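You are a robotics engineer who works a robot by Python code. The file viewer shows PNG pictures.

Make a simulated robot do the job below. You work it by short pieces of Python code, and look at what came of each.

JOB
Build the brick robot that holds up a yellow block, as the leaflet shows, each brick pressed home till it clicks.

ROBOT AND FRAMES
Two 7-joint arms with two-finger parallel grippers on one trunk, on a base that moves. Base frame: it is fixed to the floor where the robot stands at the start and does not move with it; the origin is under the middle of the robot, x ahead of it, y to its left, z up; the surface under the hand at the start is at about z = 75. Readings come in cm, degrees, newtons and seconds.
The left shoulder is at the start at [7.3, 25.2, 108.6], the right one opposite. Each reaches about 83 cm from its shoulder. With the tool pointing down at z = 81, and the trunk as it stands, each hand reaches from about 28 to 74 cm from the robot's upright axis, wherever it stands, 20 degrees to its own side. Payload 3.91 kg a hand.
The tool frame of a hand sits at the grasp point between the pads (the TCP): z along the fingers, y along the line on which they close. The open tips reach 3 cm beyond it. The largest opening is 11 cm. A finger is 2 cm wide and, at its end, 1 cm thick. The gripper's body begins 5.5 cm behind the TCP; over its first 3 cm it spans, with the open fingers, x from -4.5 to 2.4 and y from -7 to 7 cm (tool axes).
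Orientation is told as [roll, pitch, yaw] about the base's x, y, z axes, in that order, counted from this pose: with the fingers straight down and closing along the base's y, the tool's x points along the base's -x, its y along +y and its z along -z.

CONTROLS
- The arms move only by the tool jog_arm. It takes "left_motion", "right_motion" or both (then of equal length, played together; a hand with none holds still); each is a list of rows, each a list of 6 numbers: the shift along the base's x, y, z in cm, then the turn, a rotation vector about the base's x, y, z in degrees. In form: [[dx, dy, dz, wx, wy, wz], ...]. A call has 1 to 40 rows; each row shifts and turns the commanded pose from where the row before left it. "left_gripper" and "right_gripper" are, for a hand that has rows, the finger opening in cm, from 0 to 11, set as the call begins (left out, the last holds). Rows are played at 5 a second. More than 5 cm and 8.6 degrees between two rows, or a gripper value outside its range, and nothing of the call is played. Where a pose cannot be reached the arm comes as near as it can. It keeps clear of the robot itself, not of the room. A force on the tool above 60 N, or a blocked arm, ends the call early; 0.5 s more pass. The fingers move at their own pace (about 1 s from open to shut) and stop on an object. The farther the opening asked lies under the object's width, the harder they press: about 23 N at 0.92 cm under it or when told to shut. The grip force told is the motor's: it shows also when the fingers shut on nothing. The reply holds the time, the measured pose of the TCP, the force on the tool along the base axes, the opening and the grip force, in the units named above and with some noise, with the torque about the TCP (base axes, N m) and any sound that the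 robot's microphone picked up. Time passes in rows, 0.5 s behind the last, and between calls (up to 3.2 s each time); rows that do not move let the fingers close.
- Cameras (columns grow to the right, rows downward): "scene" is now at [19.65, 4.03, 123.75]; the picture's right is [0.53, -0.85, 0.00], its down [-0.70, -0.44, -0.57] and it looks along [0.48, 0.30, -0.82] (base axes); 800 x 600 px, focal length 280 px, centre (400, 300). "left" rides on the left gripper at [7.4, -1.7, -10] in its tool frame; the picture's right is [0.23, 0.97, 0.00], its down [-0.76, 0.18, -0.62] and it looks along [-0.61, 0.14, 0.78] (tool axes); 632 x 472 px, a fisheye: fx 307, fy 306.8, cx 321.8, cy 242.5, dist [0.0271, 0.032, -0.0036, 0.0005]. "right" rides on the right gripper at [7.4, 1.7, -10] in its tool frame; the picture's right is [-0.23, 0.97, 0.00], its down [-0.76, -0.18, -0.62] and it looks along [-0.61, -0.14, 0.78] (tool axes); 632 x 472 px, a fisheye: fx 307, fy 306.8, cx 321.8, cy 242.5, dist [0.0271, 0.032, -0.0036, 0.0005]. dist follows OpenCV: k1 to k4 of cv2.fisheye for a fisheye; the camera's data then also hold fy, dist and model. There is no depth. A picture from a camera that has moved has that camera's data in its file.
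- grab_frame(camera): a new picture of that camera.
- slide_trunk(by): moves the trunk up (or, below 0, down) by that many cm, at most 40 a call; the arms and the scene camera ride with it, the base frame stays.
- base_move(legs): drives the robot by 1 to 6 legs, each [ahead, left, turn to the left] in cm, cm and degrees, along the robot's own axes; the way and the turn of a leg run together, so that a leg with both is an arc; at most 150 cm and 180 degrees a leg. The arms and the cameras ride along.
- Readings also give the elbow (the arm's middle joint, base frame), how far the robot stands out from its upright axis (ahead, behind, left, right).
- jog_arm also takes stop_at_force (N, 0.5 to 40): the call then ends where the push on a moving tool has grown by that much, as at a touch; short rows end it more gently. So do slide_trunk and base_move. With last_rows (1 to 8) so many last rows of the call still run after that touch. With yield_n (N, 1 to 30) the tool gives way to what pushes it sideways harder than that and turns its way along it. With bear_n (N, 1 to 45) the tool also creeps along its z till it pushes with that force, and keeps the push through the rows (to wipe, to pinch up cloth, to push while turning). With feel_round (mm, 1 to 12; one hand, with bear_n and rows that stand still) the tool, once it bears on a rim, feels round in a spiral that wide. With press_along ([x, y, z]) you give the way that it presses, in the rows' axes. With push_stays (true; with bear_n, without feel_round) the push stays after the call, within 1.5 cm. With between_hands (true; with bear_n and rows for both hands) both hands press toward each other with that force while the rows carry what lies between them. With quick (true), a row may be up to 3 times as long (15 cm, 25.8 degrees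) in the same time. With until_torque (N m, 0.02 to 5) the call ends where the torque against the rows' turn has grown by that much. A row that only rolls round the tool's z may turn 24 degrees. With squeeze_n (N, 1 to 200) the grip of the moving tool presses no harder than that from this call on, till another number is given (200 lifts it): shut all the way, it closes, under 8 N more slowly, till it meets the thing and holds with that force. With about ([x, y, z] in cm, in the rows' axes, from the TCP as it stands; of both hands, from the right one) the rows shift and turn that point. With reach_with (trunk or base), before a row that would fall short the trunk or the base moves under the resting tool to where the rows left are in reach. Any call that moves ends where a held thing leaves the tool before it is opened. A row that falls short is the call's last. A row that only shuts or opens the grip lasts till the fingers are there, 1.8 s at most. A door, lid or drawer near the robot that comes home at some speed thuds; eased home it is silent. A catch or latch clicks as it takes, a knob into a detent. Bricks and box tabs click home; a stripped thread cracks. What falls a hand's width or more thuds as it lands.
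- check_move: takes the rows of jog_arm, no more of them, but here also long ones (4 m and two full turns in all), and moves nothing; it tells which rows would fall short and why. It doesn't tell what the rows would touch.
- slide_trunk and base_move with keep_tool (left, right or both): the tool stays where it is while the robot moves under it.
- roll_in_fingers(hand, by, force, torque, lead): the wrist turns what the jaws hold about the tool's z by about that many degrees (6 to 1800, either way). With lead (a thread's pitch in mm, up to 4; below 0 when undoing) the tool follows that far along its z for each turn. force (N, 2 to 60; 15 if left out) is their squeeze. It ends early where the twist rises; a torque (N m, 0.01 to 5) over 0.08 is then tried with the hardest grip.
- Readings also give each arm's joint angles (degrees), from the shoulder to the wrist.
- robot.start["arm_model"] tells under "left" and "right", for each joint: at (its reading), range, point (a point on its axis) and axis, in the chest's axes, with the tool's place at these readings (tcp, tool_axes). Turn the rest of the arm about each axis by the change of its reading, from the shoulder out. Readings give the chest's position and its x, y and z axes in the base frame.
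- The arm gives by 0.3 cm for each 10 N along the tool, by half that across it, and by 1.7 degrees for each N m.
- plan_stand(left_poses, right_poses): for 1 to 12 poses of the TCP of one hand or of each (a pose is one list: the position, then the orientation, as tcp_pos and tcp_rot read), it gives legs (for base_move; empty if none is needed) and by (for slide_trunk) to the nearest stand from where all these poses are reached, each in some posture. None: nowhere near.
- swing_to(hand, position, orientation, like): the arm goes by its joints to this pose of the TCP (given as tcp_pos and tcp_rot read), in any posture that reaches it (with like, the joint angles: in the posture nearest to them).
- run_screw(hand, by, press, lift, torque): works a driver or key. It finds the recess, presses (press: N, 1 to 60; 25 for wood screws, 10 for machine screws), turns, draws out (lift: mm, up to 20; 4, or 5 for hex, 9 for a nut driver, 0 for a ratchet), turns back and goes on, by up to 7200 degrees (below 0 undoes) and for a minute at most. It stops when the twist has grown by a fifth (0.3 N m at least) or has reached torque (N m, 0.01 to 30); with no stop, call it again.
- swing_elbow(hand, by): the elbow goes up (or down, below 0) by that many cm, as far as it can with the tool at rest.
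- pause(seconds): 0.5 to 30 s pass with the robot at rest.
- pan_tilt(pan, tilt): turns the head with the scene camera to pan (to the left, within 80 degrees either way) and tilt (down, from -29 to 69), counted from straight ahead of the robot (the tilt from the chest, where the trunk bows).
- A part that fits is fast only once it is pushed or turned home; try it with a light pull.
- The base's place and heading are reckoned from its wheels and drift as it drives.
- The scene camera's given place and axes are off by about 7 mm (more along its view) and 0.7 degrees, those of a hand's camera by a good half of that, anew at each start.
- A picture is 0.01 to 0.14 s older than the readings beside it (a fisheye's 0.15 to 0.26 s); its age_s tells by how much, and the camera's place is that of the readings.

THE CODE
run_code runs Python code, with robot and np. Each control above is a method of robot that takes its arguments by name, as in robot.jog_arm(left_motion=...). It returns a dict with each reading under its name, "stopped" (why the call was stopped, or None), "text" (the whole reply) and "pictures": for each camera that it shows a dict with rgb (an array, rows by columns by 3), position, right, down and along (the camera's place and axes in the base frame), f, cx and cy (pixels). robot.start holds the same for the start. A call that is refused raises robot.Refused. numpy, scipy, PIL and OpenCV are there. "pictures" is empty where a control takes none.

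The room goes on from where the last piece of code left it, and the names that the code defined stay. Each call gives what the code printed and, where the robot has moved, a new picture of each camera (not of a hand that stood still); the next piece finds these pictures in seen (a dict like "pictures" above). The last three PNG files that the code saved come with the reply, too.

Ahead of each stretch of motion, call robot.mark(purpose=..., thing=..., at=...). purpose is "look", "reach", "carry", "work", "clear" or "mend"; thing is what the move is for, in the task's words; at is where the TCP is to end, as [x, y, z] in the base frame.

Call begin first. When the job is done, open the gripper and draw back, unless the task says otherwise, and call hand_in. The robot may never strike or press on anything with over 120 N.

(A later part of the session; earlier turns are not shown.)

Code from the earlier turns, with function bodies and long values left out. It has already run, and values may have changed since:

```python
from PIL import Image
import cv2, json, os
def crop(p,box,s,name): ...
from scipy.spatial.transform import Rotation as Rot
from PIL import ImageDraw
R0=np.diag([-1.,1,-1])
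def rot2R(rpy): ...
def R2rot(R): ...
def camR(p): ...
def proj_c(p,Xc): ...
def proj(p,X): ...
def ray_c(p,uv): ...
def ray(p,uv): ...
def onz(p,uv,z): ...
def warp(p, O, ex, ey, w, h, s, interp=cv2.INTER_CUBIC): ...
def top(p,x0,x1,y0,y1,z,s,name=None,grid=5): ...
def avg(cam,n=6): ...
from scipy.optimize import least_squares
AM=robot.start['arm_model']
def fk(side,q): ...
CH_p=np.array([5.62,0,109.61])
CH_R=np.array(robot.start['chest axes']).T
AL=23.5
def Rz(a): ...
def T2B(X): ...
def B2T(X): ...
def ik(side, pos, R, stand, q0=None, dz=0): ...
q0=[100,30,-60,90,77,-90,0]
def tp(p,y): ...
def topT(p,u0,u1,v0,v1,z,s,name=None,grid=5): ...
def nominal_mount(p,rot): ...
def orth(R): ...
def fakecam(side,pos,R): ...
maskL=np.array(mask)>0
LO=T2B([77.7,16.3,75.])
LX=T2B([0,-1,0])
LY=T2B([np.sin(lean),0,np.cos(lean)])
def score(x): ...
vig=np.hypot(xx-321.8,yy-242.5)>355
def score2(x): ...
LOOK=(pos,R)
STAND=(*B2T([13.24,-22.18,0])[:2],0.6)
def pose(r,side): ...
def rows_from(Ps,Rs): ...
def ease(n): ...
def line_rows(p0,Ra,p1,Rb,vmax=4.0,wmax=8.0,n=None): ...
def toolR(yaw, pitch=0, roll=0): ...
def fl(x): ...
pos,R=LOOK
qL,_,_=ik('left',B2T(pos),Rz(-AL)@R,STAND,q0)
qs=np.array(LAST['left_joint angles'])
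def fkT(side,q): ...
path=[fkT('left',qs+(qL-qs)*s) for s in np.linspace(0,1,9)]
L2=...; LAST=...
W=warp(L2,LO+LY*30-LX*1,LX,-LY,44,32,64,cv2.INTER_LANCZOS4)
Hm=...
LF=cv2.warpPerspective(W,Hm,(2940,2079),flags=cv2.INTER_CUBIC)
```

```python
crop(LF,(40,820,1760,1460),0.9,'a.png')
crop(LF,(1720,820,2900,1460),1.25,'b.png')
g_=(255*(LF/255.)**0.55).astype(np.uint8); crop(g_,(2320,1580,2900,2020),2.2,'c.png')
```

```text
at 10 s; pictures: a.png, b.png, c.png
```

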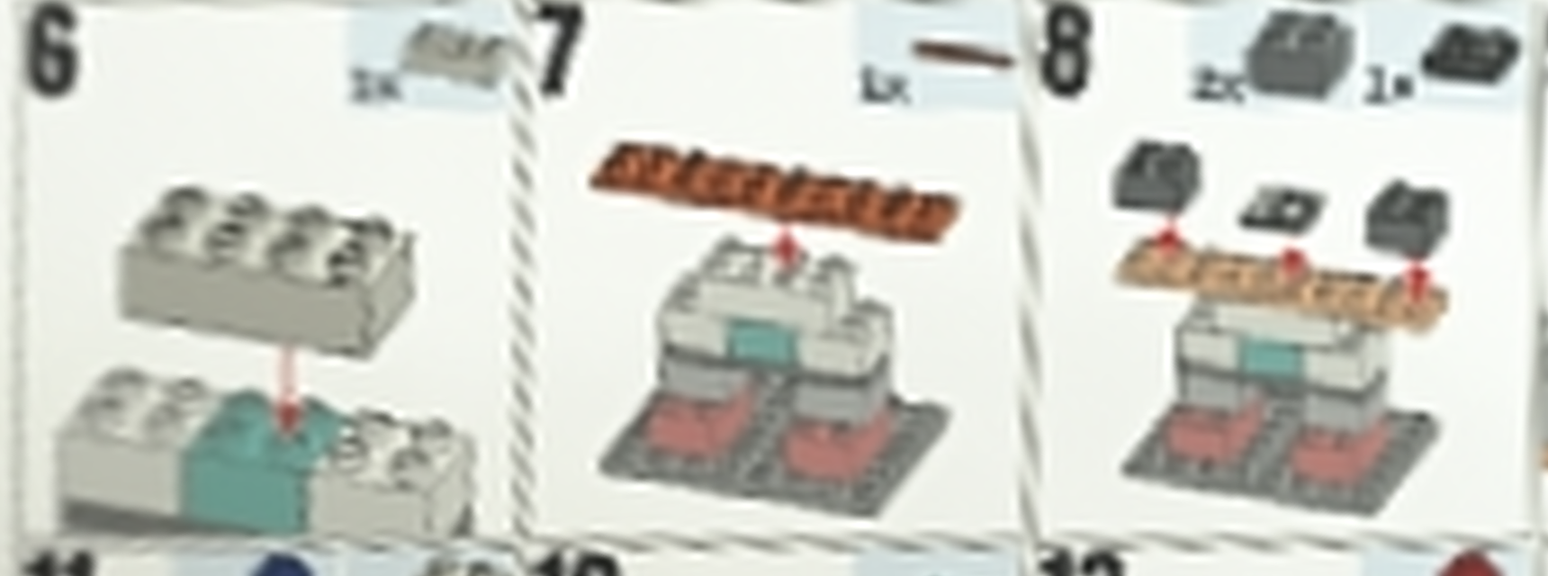

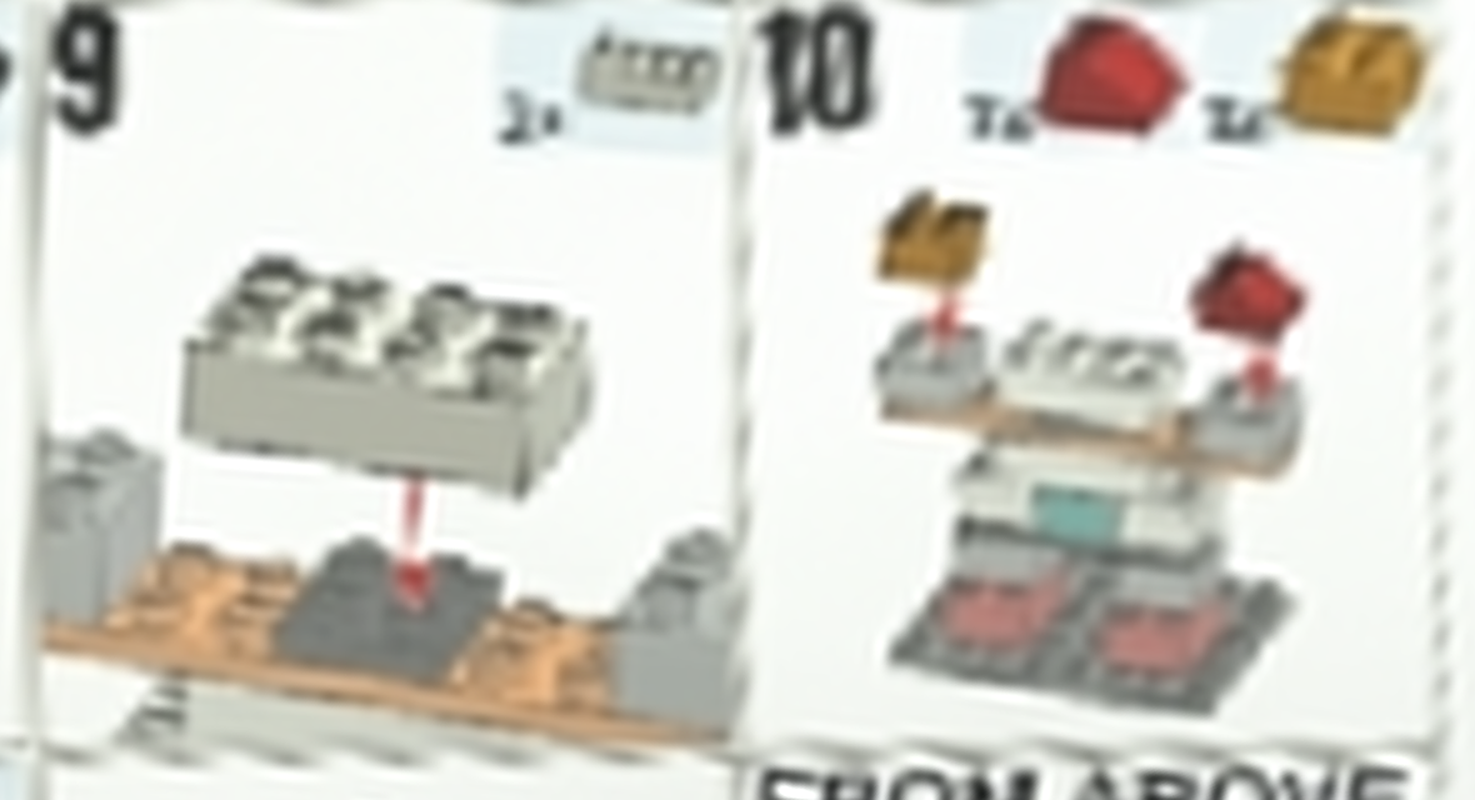

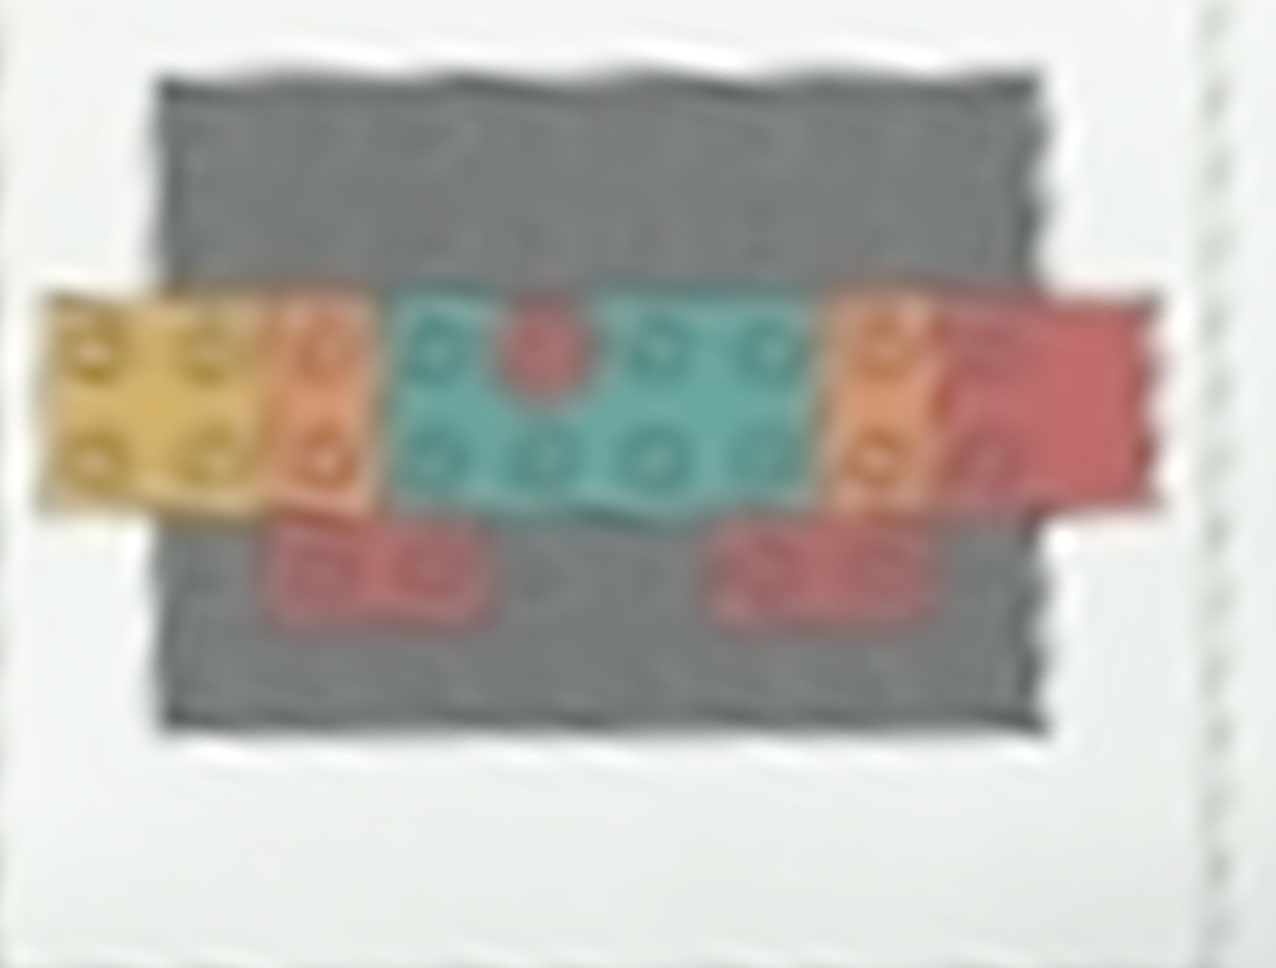

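```python
def set_chest(r):
    global CH_p,CH_R,STAND
    x,y,h=r['robot x, y, heading']; STAND=(*B2T([x,y,0])[:2],h-AL)
    CH_p=Rz(-h)@(np.array(r['chest position'])-[x,y,0]); CH_R=orth(Rz(-h)@np.array(r['chest axes']).T)
set_chest(LAST); qs=np.array(LAST['left_joint angles']); print(fkT('left',qs)[0],B2T(LAST['left_tcp_pos']))
def ik_sw(posT,RT,ez,q0):
    Rb=Rz(STAND[2]); pc=CH_R.T@(Rb.T@(np.array(posT)-[STAND[0],STAND[1],0])-CH_p); Rc=CH_R.T@Rb.T@RT
    lo,hi=np.array(AM['left']['range']).T
    def f(q):
        p,Rr_,pp=fk('left',q); return np.r_[p-pc,30*Rot.from_matrix(Rr_@Rc.T).as_rotvec(),0.1*((CH_R@pp[3]+CH_p)[2]-ez)]
    s=least_squares(f,q0,bounds=(lo,hi)); return s.x,np.linalg.norm(s.fun)
for tgt in ([46.7,5.8,88],[46.7,5.8,92],[45,10,90],[44,14,92]):
  for ez in (96,100,104,108,112):
    q,e=ik_sw(tgt,Rz(0)@R0,ez,np.array(q0,float)); path=np.array([fkT('left',qs+(q-qs)*s)[0] for s in np.linspace(0,1,21)])
    a,b=path[0],path[-1]; t=np.clip((path-a)@(b-a)/np.sum((b-a)**2),0,1); dev=np.linalg.norm(path-a-t[:,None]*(b-a),axis=1).max()
    print(tgt,ez,q.round(0),round(e,2),'dev',dev.round(1),'minz',path[:,2].min().round(1),'maxu',path[:,0].max().round(1))
```

```text
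[ 64.037 -10.237  99.884] [ 63.995 -10.313  99.96 ]
[46.7, 5.8, 88] 96 [  81.   57.  -40.  122.   79. -112.   53.] 0.0 dev 26.6 minz 87.2 maxu 64.7
[46.7, 5.8, 88] 100 [  92.   62.  -55.  122.   83. -104.   54.] 0.0 dev 27.0 minz 87.3 maxu 64.7
[46.7, 5.8, 88] 104 [108.  66. -74. 122.  87. -96.  55.] 0.0 dev 27.8 minz 87.2 maxu 64.7
[46.7, 5.8, 88] 108 [126.  66. -95. 122.  91. -88.  55.] 0.0 dev 28.8 minz 86.8 maxu 64.7
[46.7, 5.8, 88] 112 [ 143.   64. -115.  122.   94.  -80.   55.] 0.0 dev 29.4 minz 86.3 maxu 64.7
[46.7, 5.8, 92] 96 [  88.   57.  -42.  122.   84. -115.   55.] 0.23 dev 25.2 minz 90.6 maxu 64.7
[46.7, 5.8, 92] 100 [  93.   60.  -48.  122.   86. -111.   55.] 0.0 dev 25.3 minz 90.6 maxu 64.7
[46.7, 5.8, 92] 104 [ 107.   64.  -65.  122.   90. -103.   55.] 0.0 dev 26.0 minz 90.6 maxu 64.7
[46.7, 5.8, 92] 108 [124.  66. -85. 122.  94. -95.  55.] 0.0 dev 27.0 minz 90.3 maxu 64.7
[46.7, 5.8, 92] 112 [ 142.   65. -106.  122.   98.  -87.   54.] 0.0 dev 27.7 minz 89.6 maxu 64.7
[45, 10, 90] 96 [  74.   62.  -29.  123.   81. -115.   47.] 0.04 dev 22.5 minz 89.7 maxu 64.6
[45, 10, 90] 100 [  83.   68.  -42.  123.   85. -108.   48.] 0.0 dev 22.8 minz 89.8 maxu 64.6
[45, 10, 90] 104 [101.  72. -63. 123.  89. -99.  49.] 0.0 dev 23.9 minz 89.6 maxu 64.6
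[45, 10, 90] 108 [126.  74. -92. 123.  93. -92.  49.] 0.0 dev 25.6 minz 89.1 maxu 64.7
[45, 10, 90] 112 [ 151.   72. -120.  123.   96.  -84.   48.] 0.0 dev 26.8 minz 88.2 maxu 64.7
[44, 14, 92] 96 [  70.   68.  -21.  122.   85. -115.   41.] 0.23 dev 19.7 minz 92.0 maxu 64.6
[44, 14, 92] 100 [  74.   71.  -27.  122.   87. -111.   42.] 0.0 dev 19.8 minz 92.0 maxu 64.6
[44, 14, 92] 104 [  91.   77.  -49.  122.   91. -103.   42.] 0.0 dev 20.8 minz 91.9 maxu 64.6
[44, 14, 92] 108 [127.  80. -88. 122.  94. -95.  42.] 0.0 dev 23.2 minz 91.3 maxu 64.7
[44, 14, 92] 112 [ 163.   78. -129.  122.   98.  -87.   41.] 0.0 dev 25.0 minz 89.6 maxu 64.8
at 10 s; pictures: none, as the robot has not moved
```

```python
pl,Rl=pose(LAST,'left'); tgt=(T2B([45,19,92]),toolR(0))
rw=line_rows(pl,Rl,*tgt); t=robot.check_move(left_motion=rw)['text']; print(len(rw),t)
if t.startswith('every row'):
    robot.mark(purpose='look',thing='bricks in the tray',at=fl(tgt[0]))
    LAST=robot.jog_arm(left_motion=rw); print(LAST['text']); L3=avg('left',8)
    topT(L3,35,68,-10,42,77.0,24,'a.png')
    set_chest(LAST); qs=np.array(LAST['left_joint angles'])
    for tg in ([46.7,5.8,88],[46.7,5.8,90]):
      for ez in (96,100,104):
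        q,e=ik_sw(tg,Rz(0)@R0,ez,np.array(q0,float)); path=np.array([fkT('left',qs+(q-qs)*s)[0] for s in np.linspace(0,1,21)])
        a,b=path[0],path[-1]; t=np.clip((path-a)@(b-a)/np.sum((b-a)**2),0,1); dev=np.linalg.norm(path-a-t[:,None]*(b-a),axis=1).max()
        print(tg,ez,q.round(0),round(e,2),'dev',dev.round(1),'minz',path[:,2].min().round(1),'maxu',path[:,0].max().round(1))
```

```text
13 every row is in reach
time: 12.7
left_tcp_pos: [33.81, 35.16, 92.02]
left_tcp_rot: [-0.1, 0.2, 23.4]
left_ft_force: [0.3, 0.1, 0.4]
left_torque: [0.0, 0.01, 0.0]
left_finger_gap: 10.99
left_grip_force: 0.1
left_joint angles: [-8.1, 100.8, 39.1, 115.2, 97.3, -86.0, 31.1]
left_elbow: [3.16, 36.45, 112.95]
right_tcp_pos: [66.77, -27.37, 95.6]
right_tcp_rot: [-0.3, -49.9, 60.3]
right_ft_force: [-0.3, -0.4, -0.2]
right_torque: [0.0, 0.0, -0.01]
right_finger_gap: 0.39
right_grip_force: 0.0
right_joint angles: [129.2, 83.9, -98.6, 137.1, -109.8, 41.9, -153.9]
right_elbow: [49.8, -69.24, 108.35]
left joints allow a turn about the tool's z of: [200.0, -140.0]
trunk travel left (down, up): [-34.3, 17.1]
robot x, y, heading: [13.19, -22.13, 24.0]
stands out: [49.6, 30.8, 64.7, 64.8]
chest position: [18.61, -19.72, 109.13]
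chest axes: [[0.7813, 0.3496, -0.517], [-0.4084, 0.9128, 0.0], [0.4719, 0.2112, 0.856]]
head pan, tilt: [31.9, 55.5]
[46.7, 5.8, 88] 96 [  78.   56.  -39.  122.   76. -112.   52.] 0.0 dev 6.3 minz 85.9 maxu 46.7
[46.7, 5.8, 88] 100 [  89.   62.  -53.  122.   81. -104.   53.] 0.0 dev 5.7 minz 86.2 maxu 46.7
[46.7, 5.8, 88] 104 [103.  65. -71. 122.  85. -96.  54.] 0.0 dev 5.4 minz 86.2 maxu 46.7
[46.7, 5.8, 90] 96 [  80.   56.  -38.  122.   79. -115.   53.] 0.05 dev 5.6 minz 87.2 maxu 46.7
[46.7, 5.8, 90] 100 [  89.   61.  -50.  122.   83. -108.   54.] 0.0 dev 5.1 minz 87.5 maxu 46.7
[46.7, 5.8, 90] 104 [ 103.   65.  -67.  122.   87. -100.   55.] 0.0 dev 4.8 minz 87.5 maxu 46.7
at 13 s; pictures: scene, left, a.png
```

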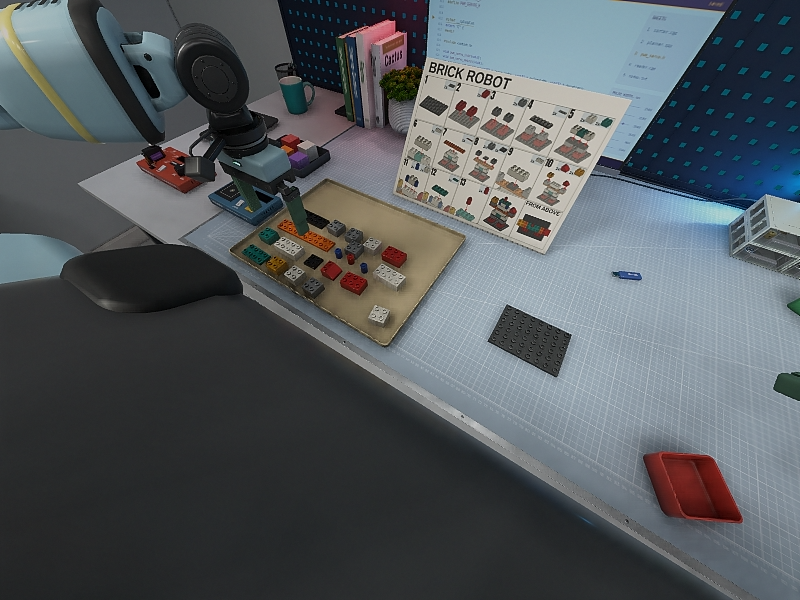

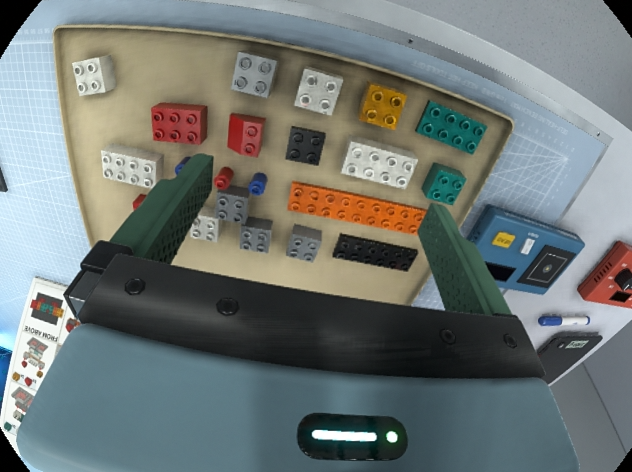

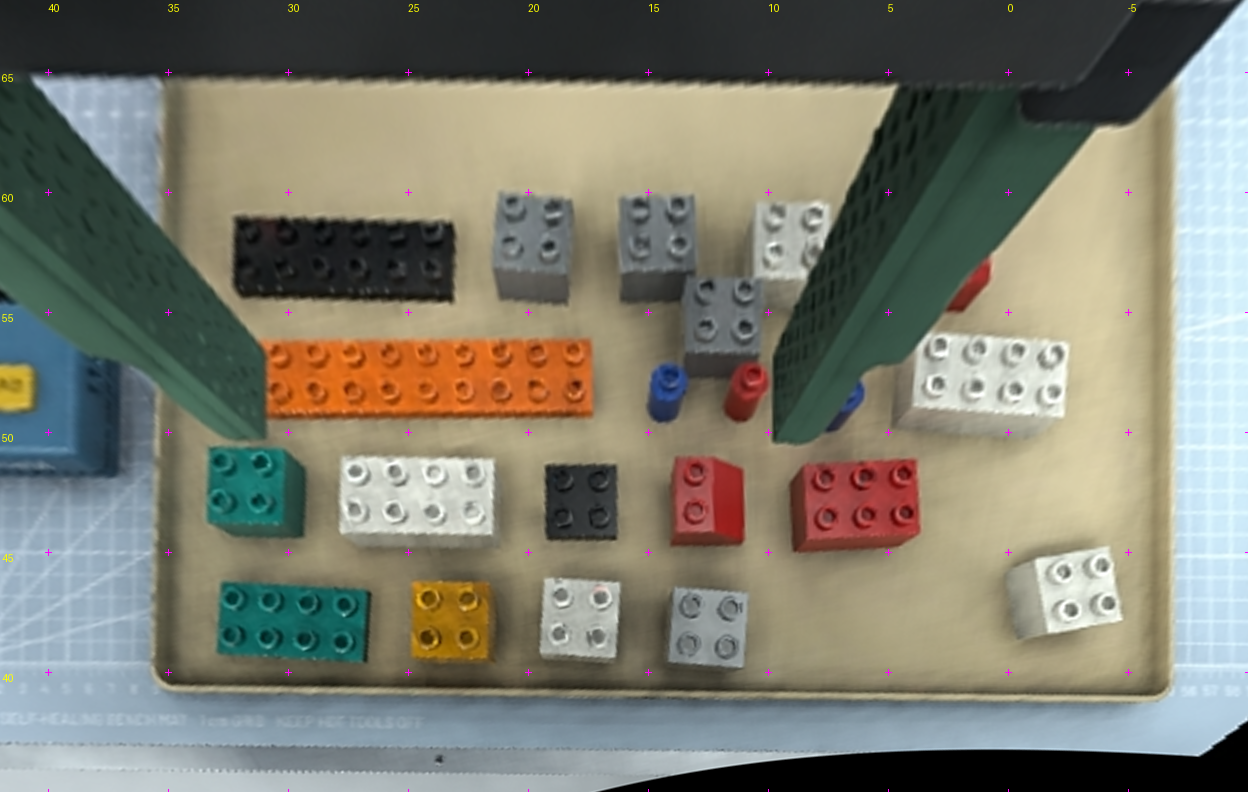

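```python
print(LAST['pictures'].keys(), {k:(v['position'],v['along'],v['age_s']) for k,v in LAST['pictures'].items()})
A=LAST['pictures'].get('left'); B=robot.grab_frame(camera='left'); print(B['text'],B['taken']); B=B['pictures']['left']; C=seen['left']
print(L3['position'],L3['along'],B['position'],B['along'],B['age_s'],C['position'],C['along'],C['age_s'])
def shift(a,b,box=(60,30,420,150)):
    f=lambda p:cv2.cvtColor(p['rgb'],cv2.COLOR_RGB2GRAY)[box[1]:box[3],box[0]:box[2]].astype(np.float32)
    M=np.eye(2,3,dtype=np.float32); cv2.findTransformECC(f(a),f(b),M,cv2.MOTION_TRANSLATION,(3,100,1e-6),None,3); return M[:,2]
if A is not None: print(shift(A,L3))
print(shift(L3,B),shift(C,B), np.std(B['rgb'].astype(float)-L3['rgb']))
crop(L3,(130,40,400,270),5,'a.png')
```

```text
dict_keys([]) {}
taken 
[ 27.67  30.64 102.13] [ 0.499  0.372 -0.783] [ 27.67  30.64 102.13] [ 0.499  0.371 -0.783] 0.215 [ 27.67  30.64 102.13] [ 0.499  0.371 -0.783] 0.215
[0.002 0.003] [-0.001  0.002] 3.58530955869192
at 13 s; pictures: a.png
```

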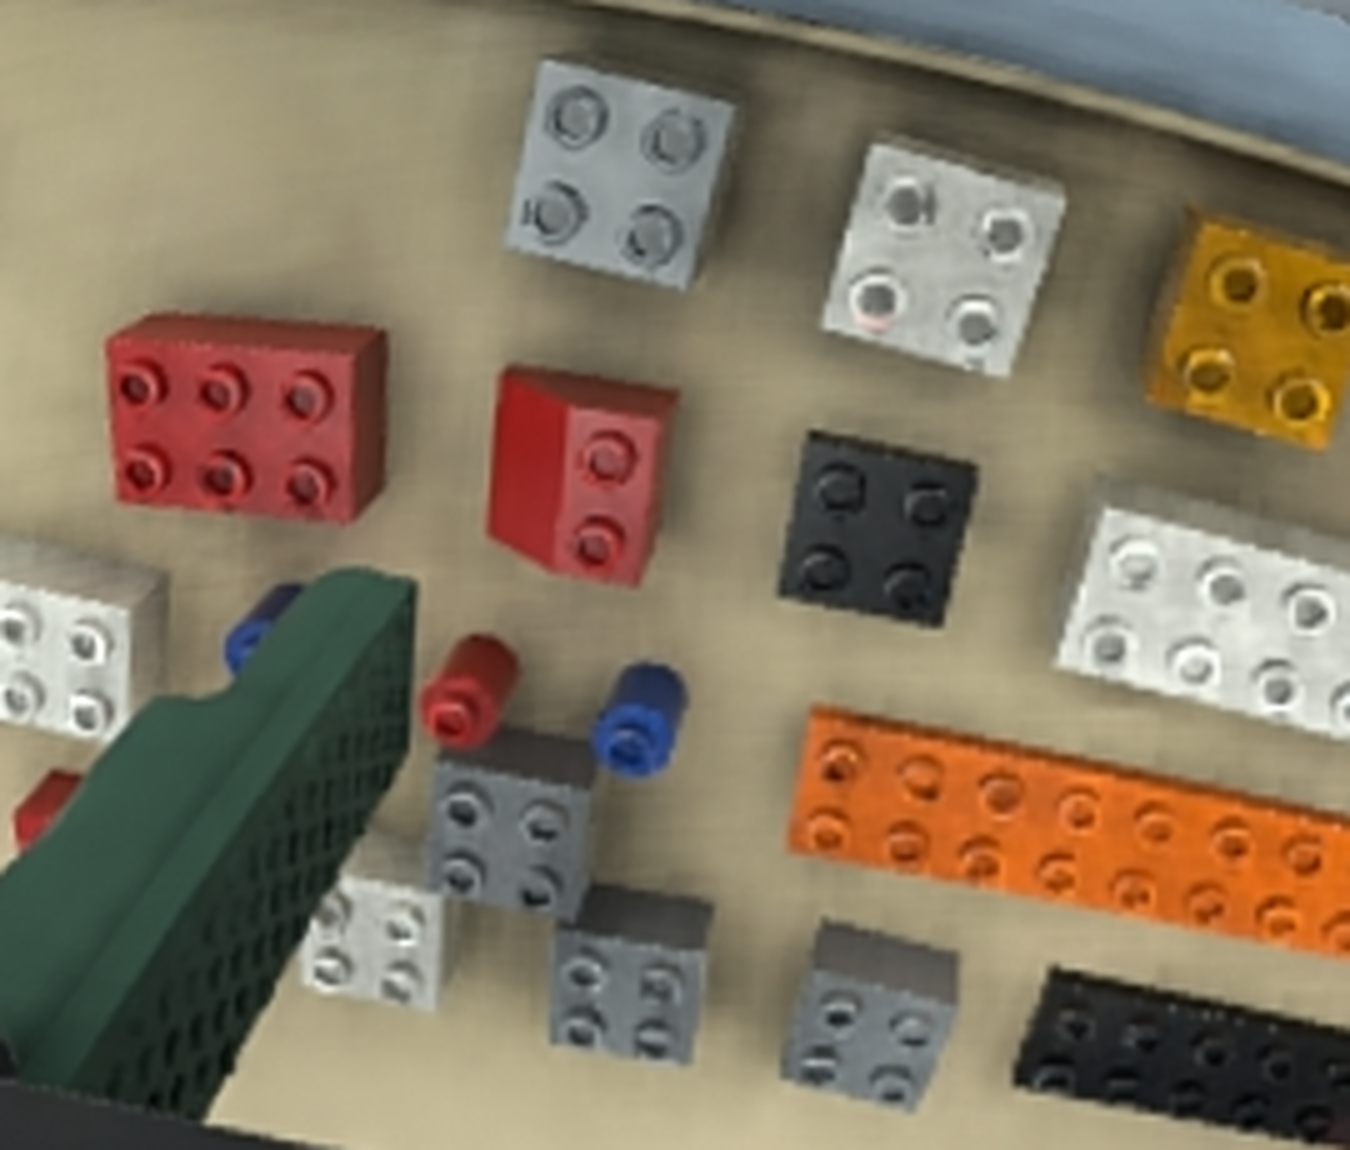

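```python
P_=T2B([46.9,6.2,88]); 
robot.mark(purpose='reach',thing='red 2x3 brick (first foot)',at=fl(T2B([46.9,6.2,78.8])))
LAST=robot.swing_to(hand='left',position=fl(P_),orientation=[0,0,AL],like=[89,62,-53,122,81,-104,53]); print(LAST['text'])
L4=avg('left',8); topT(L4,35,65,-15,30,77.0,28,'a.png')
pl,Rl=pose(LAST,'left')
for tgt in [(T2B([55,-33,79]),toolR(-90)),(T2B([55,-36,94]),toolR(-90)),(T2B([55,-29,99]),toolR(-90))]:
    print(robot.check_move(left_motion=rows_from([pl,tgt[0]],[Rl,tgt[1]]))['text'])
```

```text
time: 17.1
left_tcp_pos: [40.6, 24.46, 88.05]
left_tcp_rot: [-0.4, 0.2, 23.6]
left_ft_force: [0.4, 0.1, -0.3]
left_torque: [0.01, 0.01, 0.0]
left_finger_gap: 10.99
left_grip_force: 0.1
left_joint angles: [-12.2, 124.6, 35.0, 121.4, 104.5, -65.3, 50.2]
left_elbow: [14.0, 34.57, 119.01]
right_tcp_pos: [66.77, -27.35, 95.61]
right_tcp_rot: [-0.3, -49.9, 60.3]
right_ft_force: [0.8, -1.0, -0.7]
right_torque: [0.01, 0.0, 0.03]
right_finger_gap: 0.39
right_grip_force: 0.1
right_joint angles: [156.2, 83.3, -122.0, 137.5, -106.2, 41.4, -153.7]
right_elbow: [49.8, -69.24, 108.35]
trunk travel left (down, up): [-34.3, 17.1]
robot x, y, heading: [13.19, -22.13, 24.0]
stands out: [49.6, 31.1, 59.7, 64.9]
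chest position: [18.84, -19.58, 107.36]
chest axes: [[0.7723, 0.3456, -0.5331], [-0.4085, 0.9128, -0.0001], [0.4865, 0.2178, 0.8461]]
head pan, tilt: [32.0, 55.5]
left hand would fall short: row 1 (row 1: joint 2 at its end (1 is at the shoulder); short by 20.6 cm and 45.0 degrees; another posture of the arm reaches the last pose; with reach_with the robot looks for a place from which the rows are in reach)
left hand would fall short: row 1 (row 1: joint 2 at its end (1 is at the shoulder); short by 23.2 cm and 48.0 degrees; another posture of the arm reaches the last pose; with reach_with the robot looks for a place from which the rows are in reach)
left hand would fall short: row 1 (row 1: joint 2 at its end (1 is at the shoulder); short by 17.2 cm and 41.0 degrees; another posture of the arm reaches the last pose; with reach_with the robot looks for a place from which the rows are in reach)
at 17 s; pictures: scene, left, a.png
```

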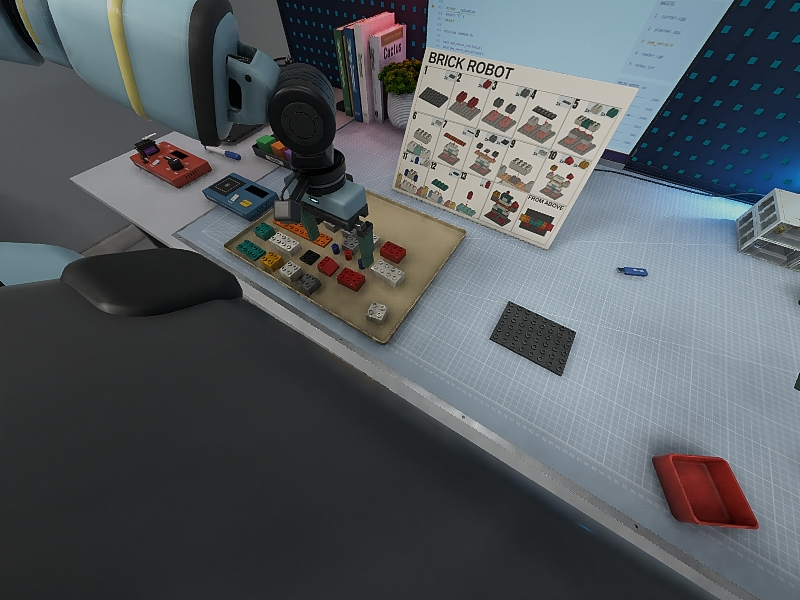

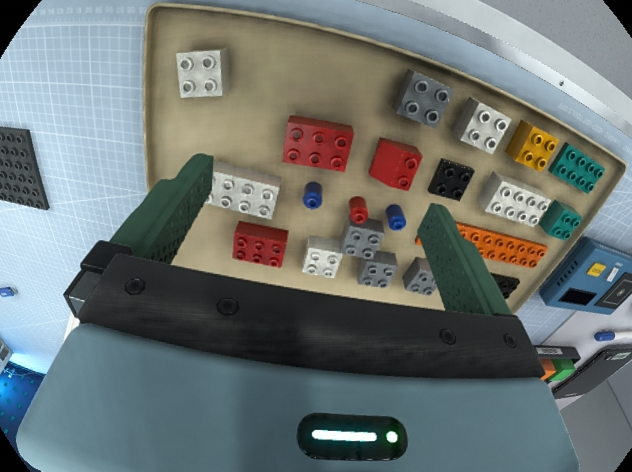

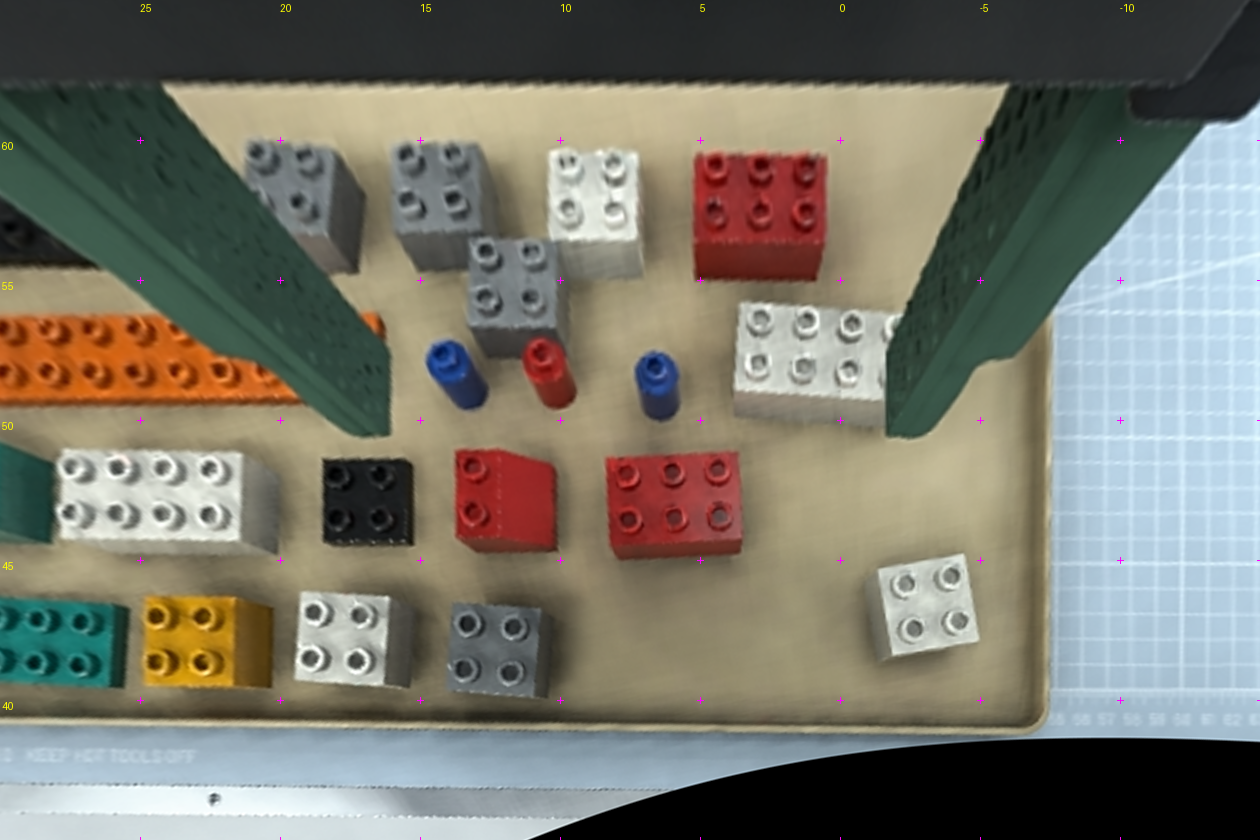

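```python
set_chest(LAST)
for s in ('left','right'):
    p,R_,pp=fkT(s,np.array(LAST[s+'_joint angles'])); print(s,p,B2T(LAST[s+'_tcp_pos']),'elbow',pp[3],B2T(LAST[s+'_elbow']),'sh',pp[1])
print(CH_p,CH_R)
def chk(*wps,start=None):
    p,R=start or pose(LAST,'left'); Ps=[p]+[T2B(w[0]) for w in wps]; Rs=[R]+[toolR(*np.atleast_1d(w[1])) for w in wps]
    return robot.check_move(left_motion=rows_from(Ps,Rs))['text']
for via in ([40,25,85],[38,28,82],[35,25,82],[35,30,82],[32,25,82],[42,30,79],[38,20,80],[30,20,84],[36,35,84]):
    print(via,chk((via,0),([55,10,84],0),([55,-33,82],-90))[:120])
```

```text
left [46.892  6.289 88.072] [46.986  6.242 88.05 ] elbow [ 26.576  26.337 119.08 ] [ 26.624  26.12  119.01 ] sh [ 10.894  -0.252 106.292]
right [ 50.307 -51.681  95.762] [ 50.326 -51.706  95.61 ] elbow [ 17.975 -83.336 108.564] [ 18.06  -83.355 108.35 ] sh [ 11.43  -50.649 106.296]
[  6.199   0.031 107.36 ] [[ 0.846 -0.002  0.533]
 [ 0.002  1.     0.001]
 [-0.533 -0.     0.846]]
[40, 25, 85] left hand would fall short: row 3 (row 3: joint 2 at its end (1 is at the shoulder); short by 21.9 cm and 46.0 degrees; 
[38, 28, 82] left hand would fall short: row 3 (row 3: joint 2 at its end (1 is at the shoulder); short by 21.9 cm and 46.0 degrees; 
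[35, 25, 82] left hand would fall short: row 3 (row 3: joint 2 at its end (1 is at the shoulder); short by 22.0 cm and 46.0 degrees; 
[35, 30, 82] left hand would fall short: row 3 (row 3: joint 2 at its end (1 is at the shoulder); short by 21.9 cm and 46.0 degrees; 
[32, 25, 82] every row is in reach
[42, 30, 79] left hand would fall short: row 3 (row 3: joint 2 at its end (1 is at the shoulder); short by 22.0 cm and 46.0 degrees; 
[38, 20, 80] left hand would fall short: row 3 (row 3: joint 2 at its end (1 is at the shoulder); short by 21.9 cm and 46.0 degrees; 
[30, 20, 84] left hand would fall short: row 3 (row 3: joint 2 at its end (1 is at the shoulder); short by 22.0 cm and 46.0 degrees; 
[36, 35, 84] left hand would fall short: row 3 (row 3: joint 2 at its end (1 is at the shoulder); short by 21.8 cm and 46.0 degrees;
at 17 s; pictures: scene
```

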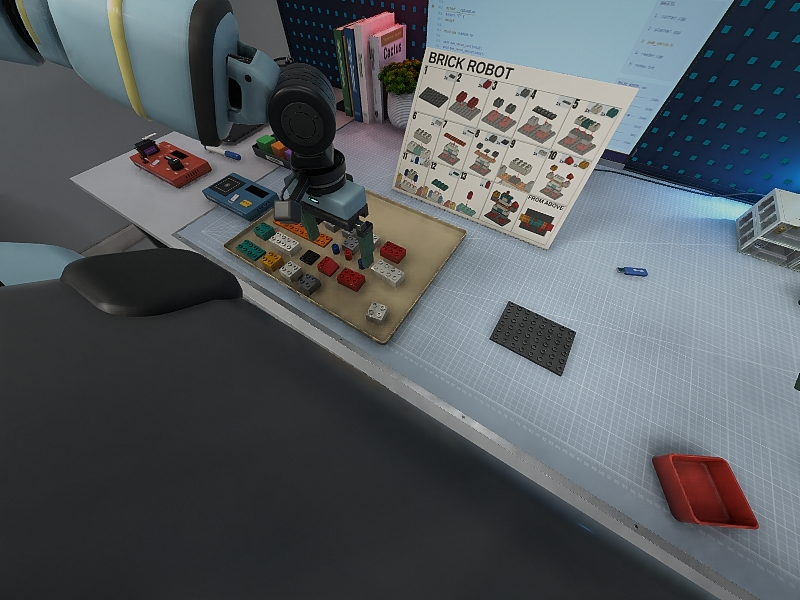

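```python
import time
t0=time.time()
for z in (84,90,96):
  for u in (36,33,30,27):
    print(z,u,[('ok' if chk(([46.9,6.2,79],0),([u,v,z],-20),([50,-5,86],-60),([55,-27,82],-90)).startswith('every') else '--') for v in (8,12,16,20,24,28)])
print(time.time()-t0)
```

```text
84 36 ['--', '--', '--', '--', '--', '--']
84 33 ['--', '--', '--', '--', '--', '--']
84 30 ['--', '--', '--', '--', '--', '--']
84 27 ['--', '--', '--', '--', '--', '--']
90 36 ['--', '--', '--', '--', '--', '--']
90 33 ['--', '--', '--', '--', '--', '--']
90 30 ['--', '--', '--', '--', '--', '--']
90 27 ['--', '--', '--', '--', '--', '--']
96 36 ['--', '--', '--', '--', '--', '--']
96 33 ['--', '--', '--', '--', '--', '--']
96 30 ['--', '--', '--', '--', '--', '--']
96 27 ['--', '--', '--', '--', '--', '--']
37.24418616294861
at 17 s; pictures: scene
```

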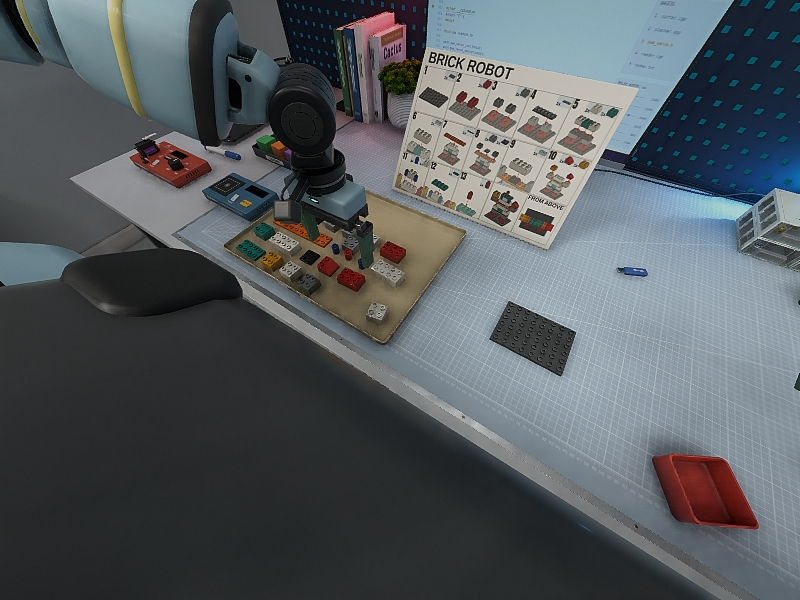

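```python
from scipy.ndimage import map_coordinates, gaussian_filter
GE=dict(p=1.6,h=1.92,hp=0.64,g=0.03,rs=0.48,hs=0.36,ri=0.3,zt=75.2)
# part: kind,(na,nb) studs along own a (depth) and b (left); pose u,v,yaw in the table frame
PARTS={'redB':['brick',2,3,47.2,5.9,2],'redA':['brick',2,3,57.9,2.9,0],'g1':['brick',2,2,41.8,12.3,-3],'g2':['brick',2,2,58.3,19.7,-3],'g3':['brick',2,2,58.3,14.5,0],'g4':['brick',2,2,54.9,11.8,0],
'w1':['brick',2,2,43.5,-3.1,9],'w2':['brick',2,2,42.1,18.0,-2],'w3':['brick',2,2,58.0,8.9,0],'teal':['brick',2,2,47.6,31.6,0],'yel':['brick',2,2,42.1,23.1,0],
'w4a':['brick',2,4,52.5,0.5,-2],'w4b':['brick',2,4,47.3,24.6,0],'blk6':['plate',2,6,58.2,28.0,-1],'org':['plate',2,10,52.9,25.1,0],'blk2':['plate',2,2,47.4,17.7,0],'tealp':['plate',2,4,42.2,30.3,-2],
'slope':['slope',2,2,47.2,12.4,0],'b1':['round',1,1,51.7,6.6,0],'b2':['round',1,1,52.0,14.1,0],'rr':['round',1,1,52.1,10.7,0]}
def dims(kind,na,nb,G=None):
    G=G or GE; return (na*G['p']-G['g'])/2,(nb*G['p']-G['g'])/2,G['hp'] if kind=='plate' else G['h']
def edges(kind,na,nb,G=None,studs=True,dens=5):
    # returns points, tangents, two face normals (for visibility), tag
    G=G or GE; A,B,H=dims(kind,na,nb,G); out=[]
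    def seg(a,b,n1,n2,tag,L):
        a,b=np.array(a,float),np.array(b,float); n=max(2,int(L*dens)); s=(np.arange(n)+.5)/n*.84+.08
        for x in s: out.append(np.r_[a+(b-a)*x,(b-a)/np.linalg.norm(b-a),n1,n2,tag])
    def circ(c,r,n,n1,side,tag):
        for t in (np.arange(n)+.5)/n*2*np.pi:
            e=np.array([np.cos(t),np.sin(t),0]); out.append(np.r_[np.array(c)+r*e,[-e[1],e[0],0],n1,e*side if side else n1,tag])
    Z=np.array([0,0,1.]); La,Lb,Lh=na*1.6,nb*1.6,(.64 if kind=='plate' else 1.92)
    if kind=='round':
        r=G.get('rr',A); circ([0,0,H],r,24,Z,1,0); circ([0,0,0],r,24,-Z,1,1)
    elif kind=='slope':
        h0=G.get('h0',.34); N=np.array([0,-(H-h0),B]); N/=np.linalg.norm(N)
        for s in (-1,1):
            n=[s,0,0]; seg([s*A,0,H],[s*A,B,H],Z,n,0,1.6); seg([s*A,0,H],[s*A,-B,h0],N,n,0,2.2); seg([s*A,-B,0],[s*A,B,0],-Z,n,1,Lb); seg([s*A,B,0],[s*A,B,H],n,[0,1,0],2,Lh)
            seg([-A,s*B,0],[A,s*B,0],-Z,[0,s,0],1,La)
        seg([-A,B,H],[A,B,H],Z,[0,1,0],0,La); seg([-A,0,H],[A,0,H],Z,N,0,La); seg([-A,-B,h0],[A,-B,h0],N,[0,-1,0],0,La)
    else:
        for s in (-1,1):
            for z,n,tag in ((H,Z,0),(0,-Z,1)):
                seg([s*A,-B,z],[s*A,B,z],n,[s,0,0],tag,Lb); seg([-A,s*B,z],[A,s*B,z],n,[0,s,0],tag,La)
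            for s2 in (-1,1): seg([s*A,s2*B,0],[s*A,s2*B,H],[s,0,0],[0,s2,0],2,Lh)
    if studs:
        for i in range(na):
            for j in range(nb):
                if kind=='slope' and j==0: continue
                c=[(i-(na-1)/2)*G['p'],(j-(nb-1)/2)*G['p'],H+G['hs']]
                circ(c,G['ri'],10,Z,0,3); circ(c,G['rs'],12,Z,0,4)
    return np.array(out)
def hitbox(C,X,pos,R,lo,hi):
    c=(C-pos)@R; x=(X-pos)@R; d=x-c; d=np.where(np.abs(d)<1e-9,1e-9,d); t1=(lo-c)/d; t2=(hi-c)/d
    tn=np.minimum(t1,t2).max(1); tf=np.maximum(t1,t2).min(1); return (tn<tf)&(tn<1-0.08/np.linalg.norm(d,axis=1))&(tf>0)
def partpose(u,v,yaw,z): return T2B([u,v,z]),Rz(AL+yaw)
def drawE(p,Xs,box,s,name=None,col=(0,255,0),gamma=1.0):
    rgb=(255*(p['rgb']/255.)**gamma).astype(np.uint8)
    im=Image.fromarray(rgb).crop(box); im=im.resize((int(im.width*s),int(im.height*s)),Image.BICUBIC); d=ImageDraw.Draw(im)
    for k,X in enumerate(Xs if isinstance(Xs,list) else [Xs]):
        if len(X)==0: continue
        for u,v in (proj(p,X)+.5-box[:2])*s: d.ellipse([u-1,v-1,u+1,v+1],fill=[col,(255,0,255),(255,255,0)][k%3])
    if name: im.save(name)
    return im
def visible(p,E,pos,R,occ=(),mask=None,margin=0.08):
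    X=E[:,:3]@R.T+pos; d=p['position']-X; d/=np.linalg.norm(d,axis=1,keepdims=True)
    c1=np.sum(d*(E[:,6:9]@R.T),1); c2=np.sum(d*(E[:,9:12]@R.T),1); ok=(c1>margin)|(c2>margin)
    for o in occ: ok&=~hitbox(p['position'],X,*o)
    uv=proj(p,X); ok&=(uv[:,0]>6)&(uv[:,0]<p['rgb'].shape[1]-7)&(uv[:,1]>6)&(uv[:,1]<p['rgb'].shape[0]-7)
    if mask is not None: ok&=~mask[np.clip(uv[:,1],0,471).astype(int),np.clip(uv[:,0],0,631).astype(int)]
    return ok,X,(c1>0)&(c2>0)
def occ_of(kind,na,nb,pos,R,top=0.0):
    A,B,H=dims(kind,na,nb); return (pos,R,np.array([-A,-B,0]),np.array([A,B,H+top]))
maskO=cv2.dilate((maskL|vig).astype(np.uint8),np.ones((5,5)))>0
Xs=[]
for k,(kind,na,nb,u,v,y) in PARTS.items():
    pos,R=partpose(u,v,y,GE['zt']); ok,X,_=visible(L4,edges(kind,na,nb),pos,R,mask=maskO); Xs.append(X[ok])
drawE(L4,np.vstack(Xs),(170,40,480,300),4.5,'a.png');
```

```text
at 17 s; pictures: a.png
```

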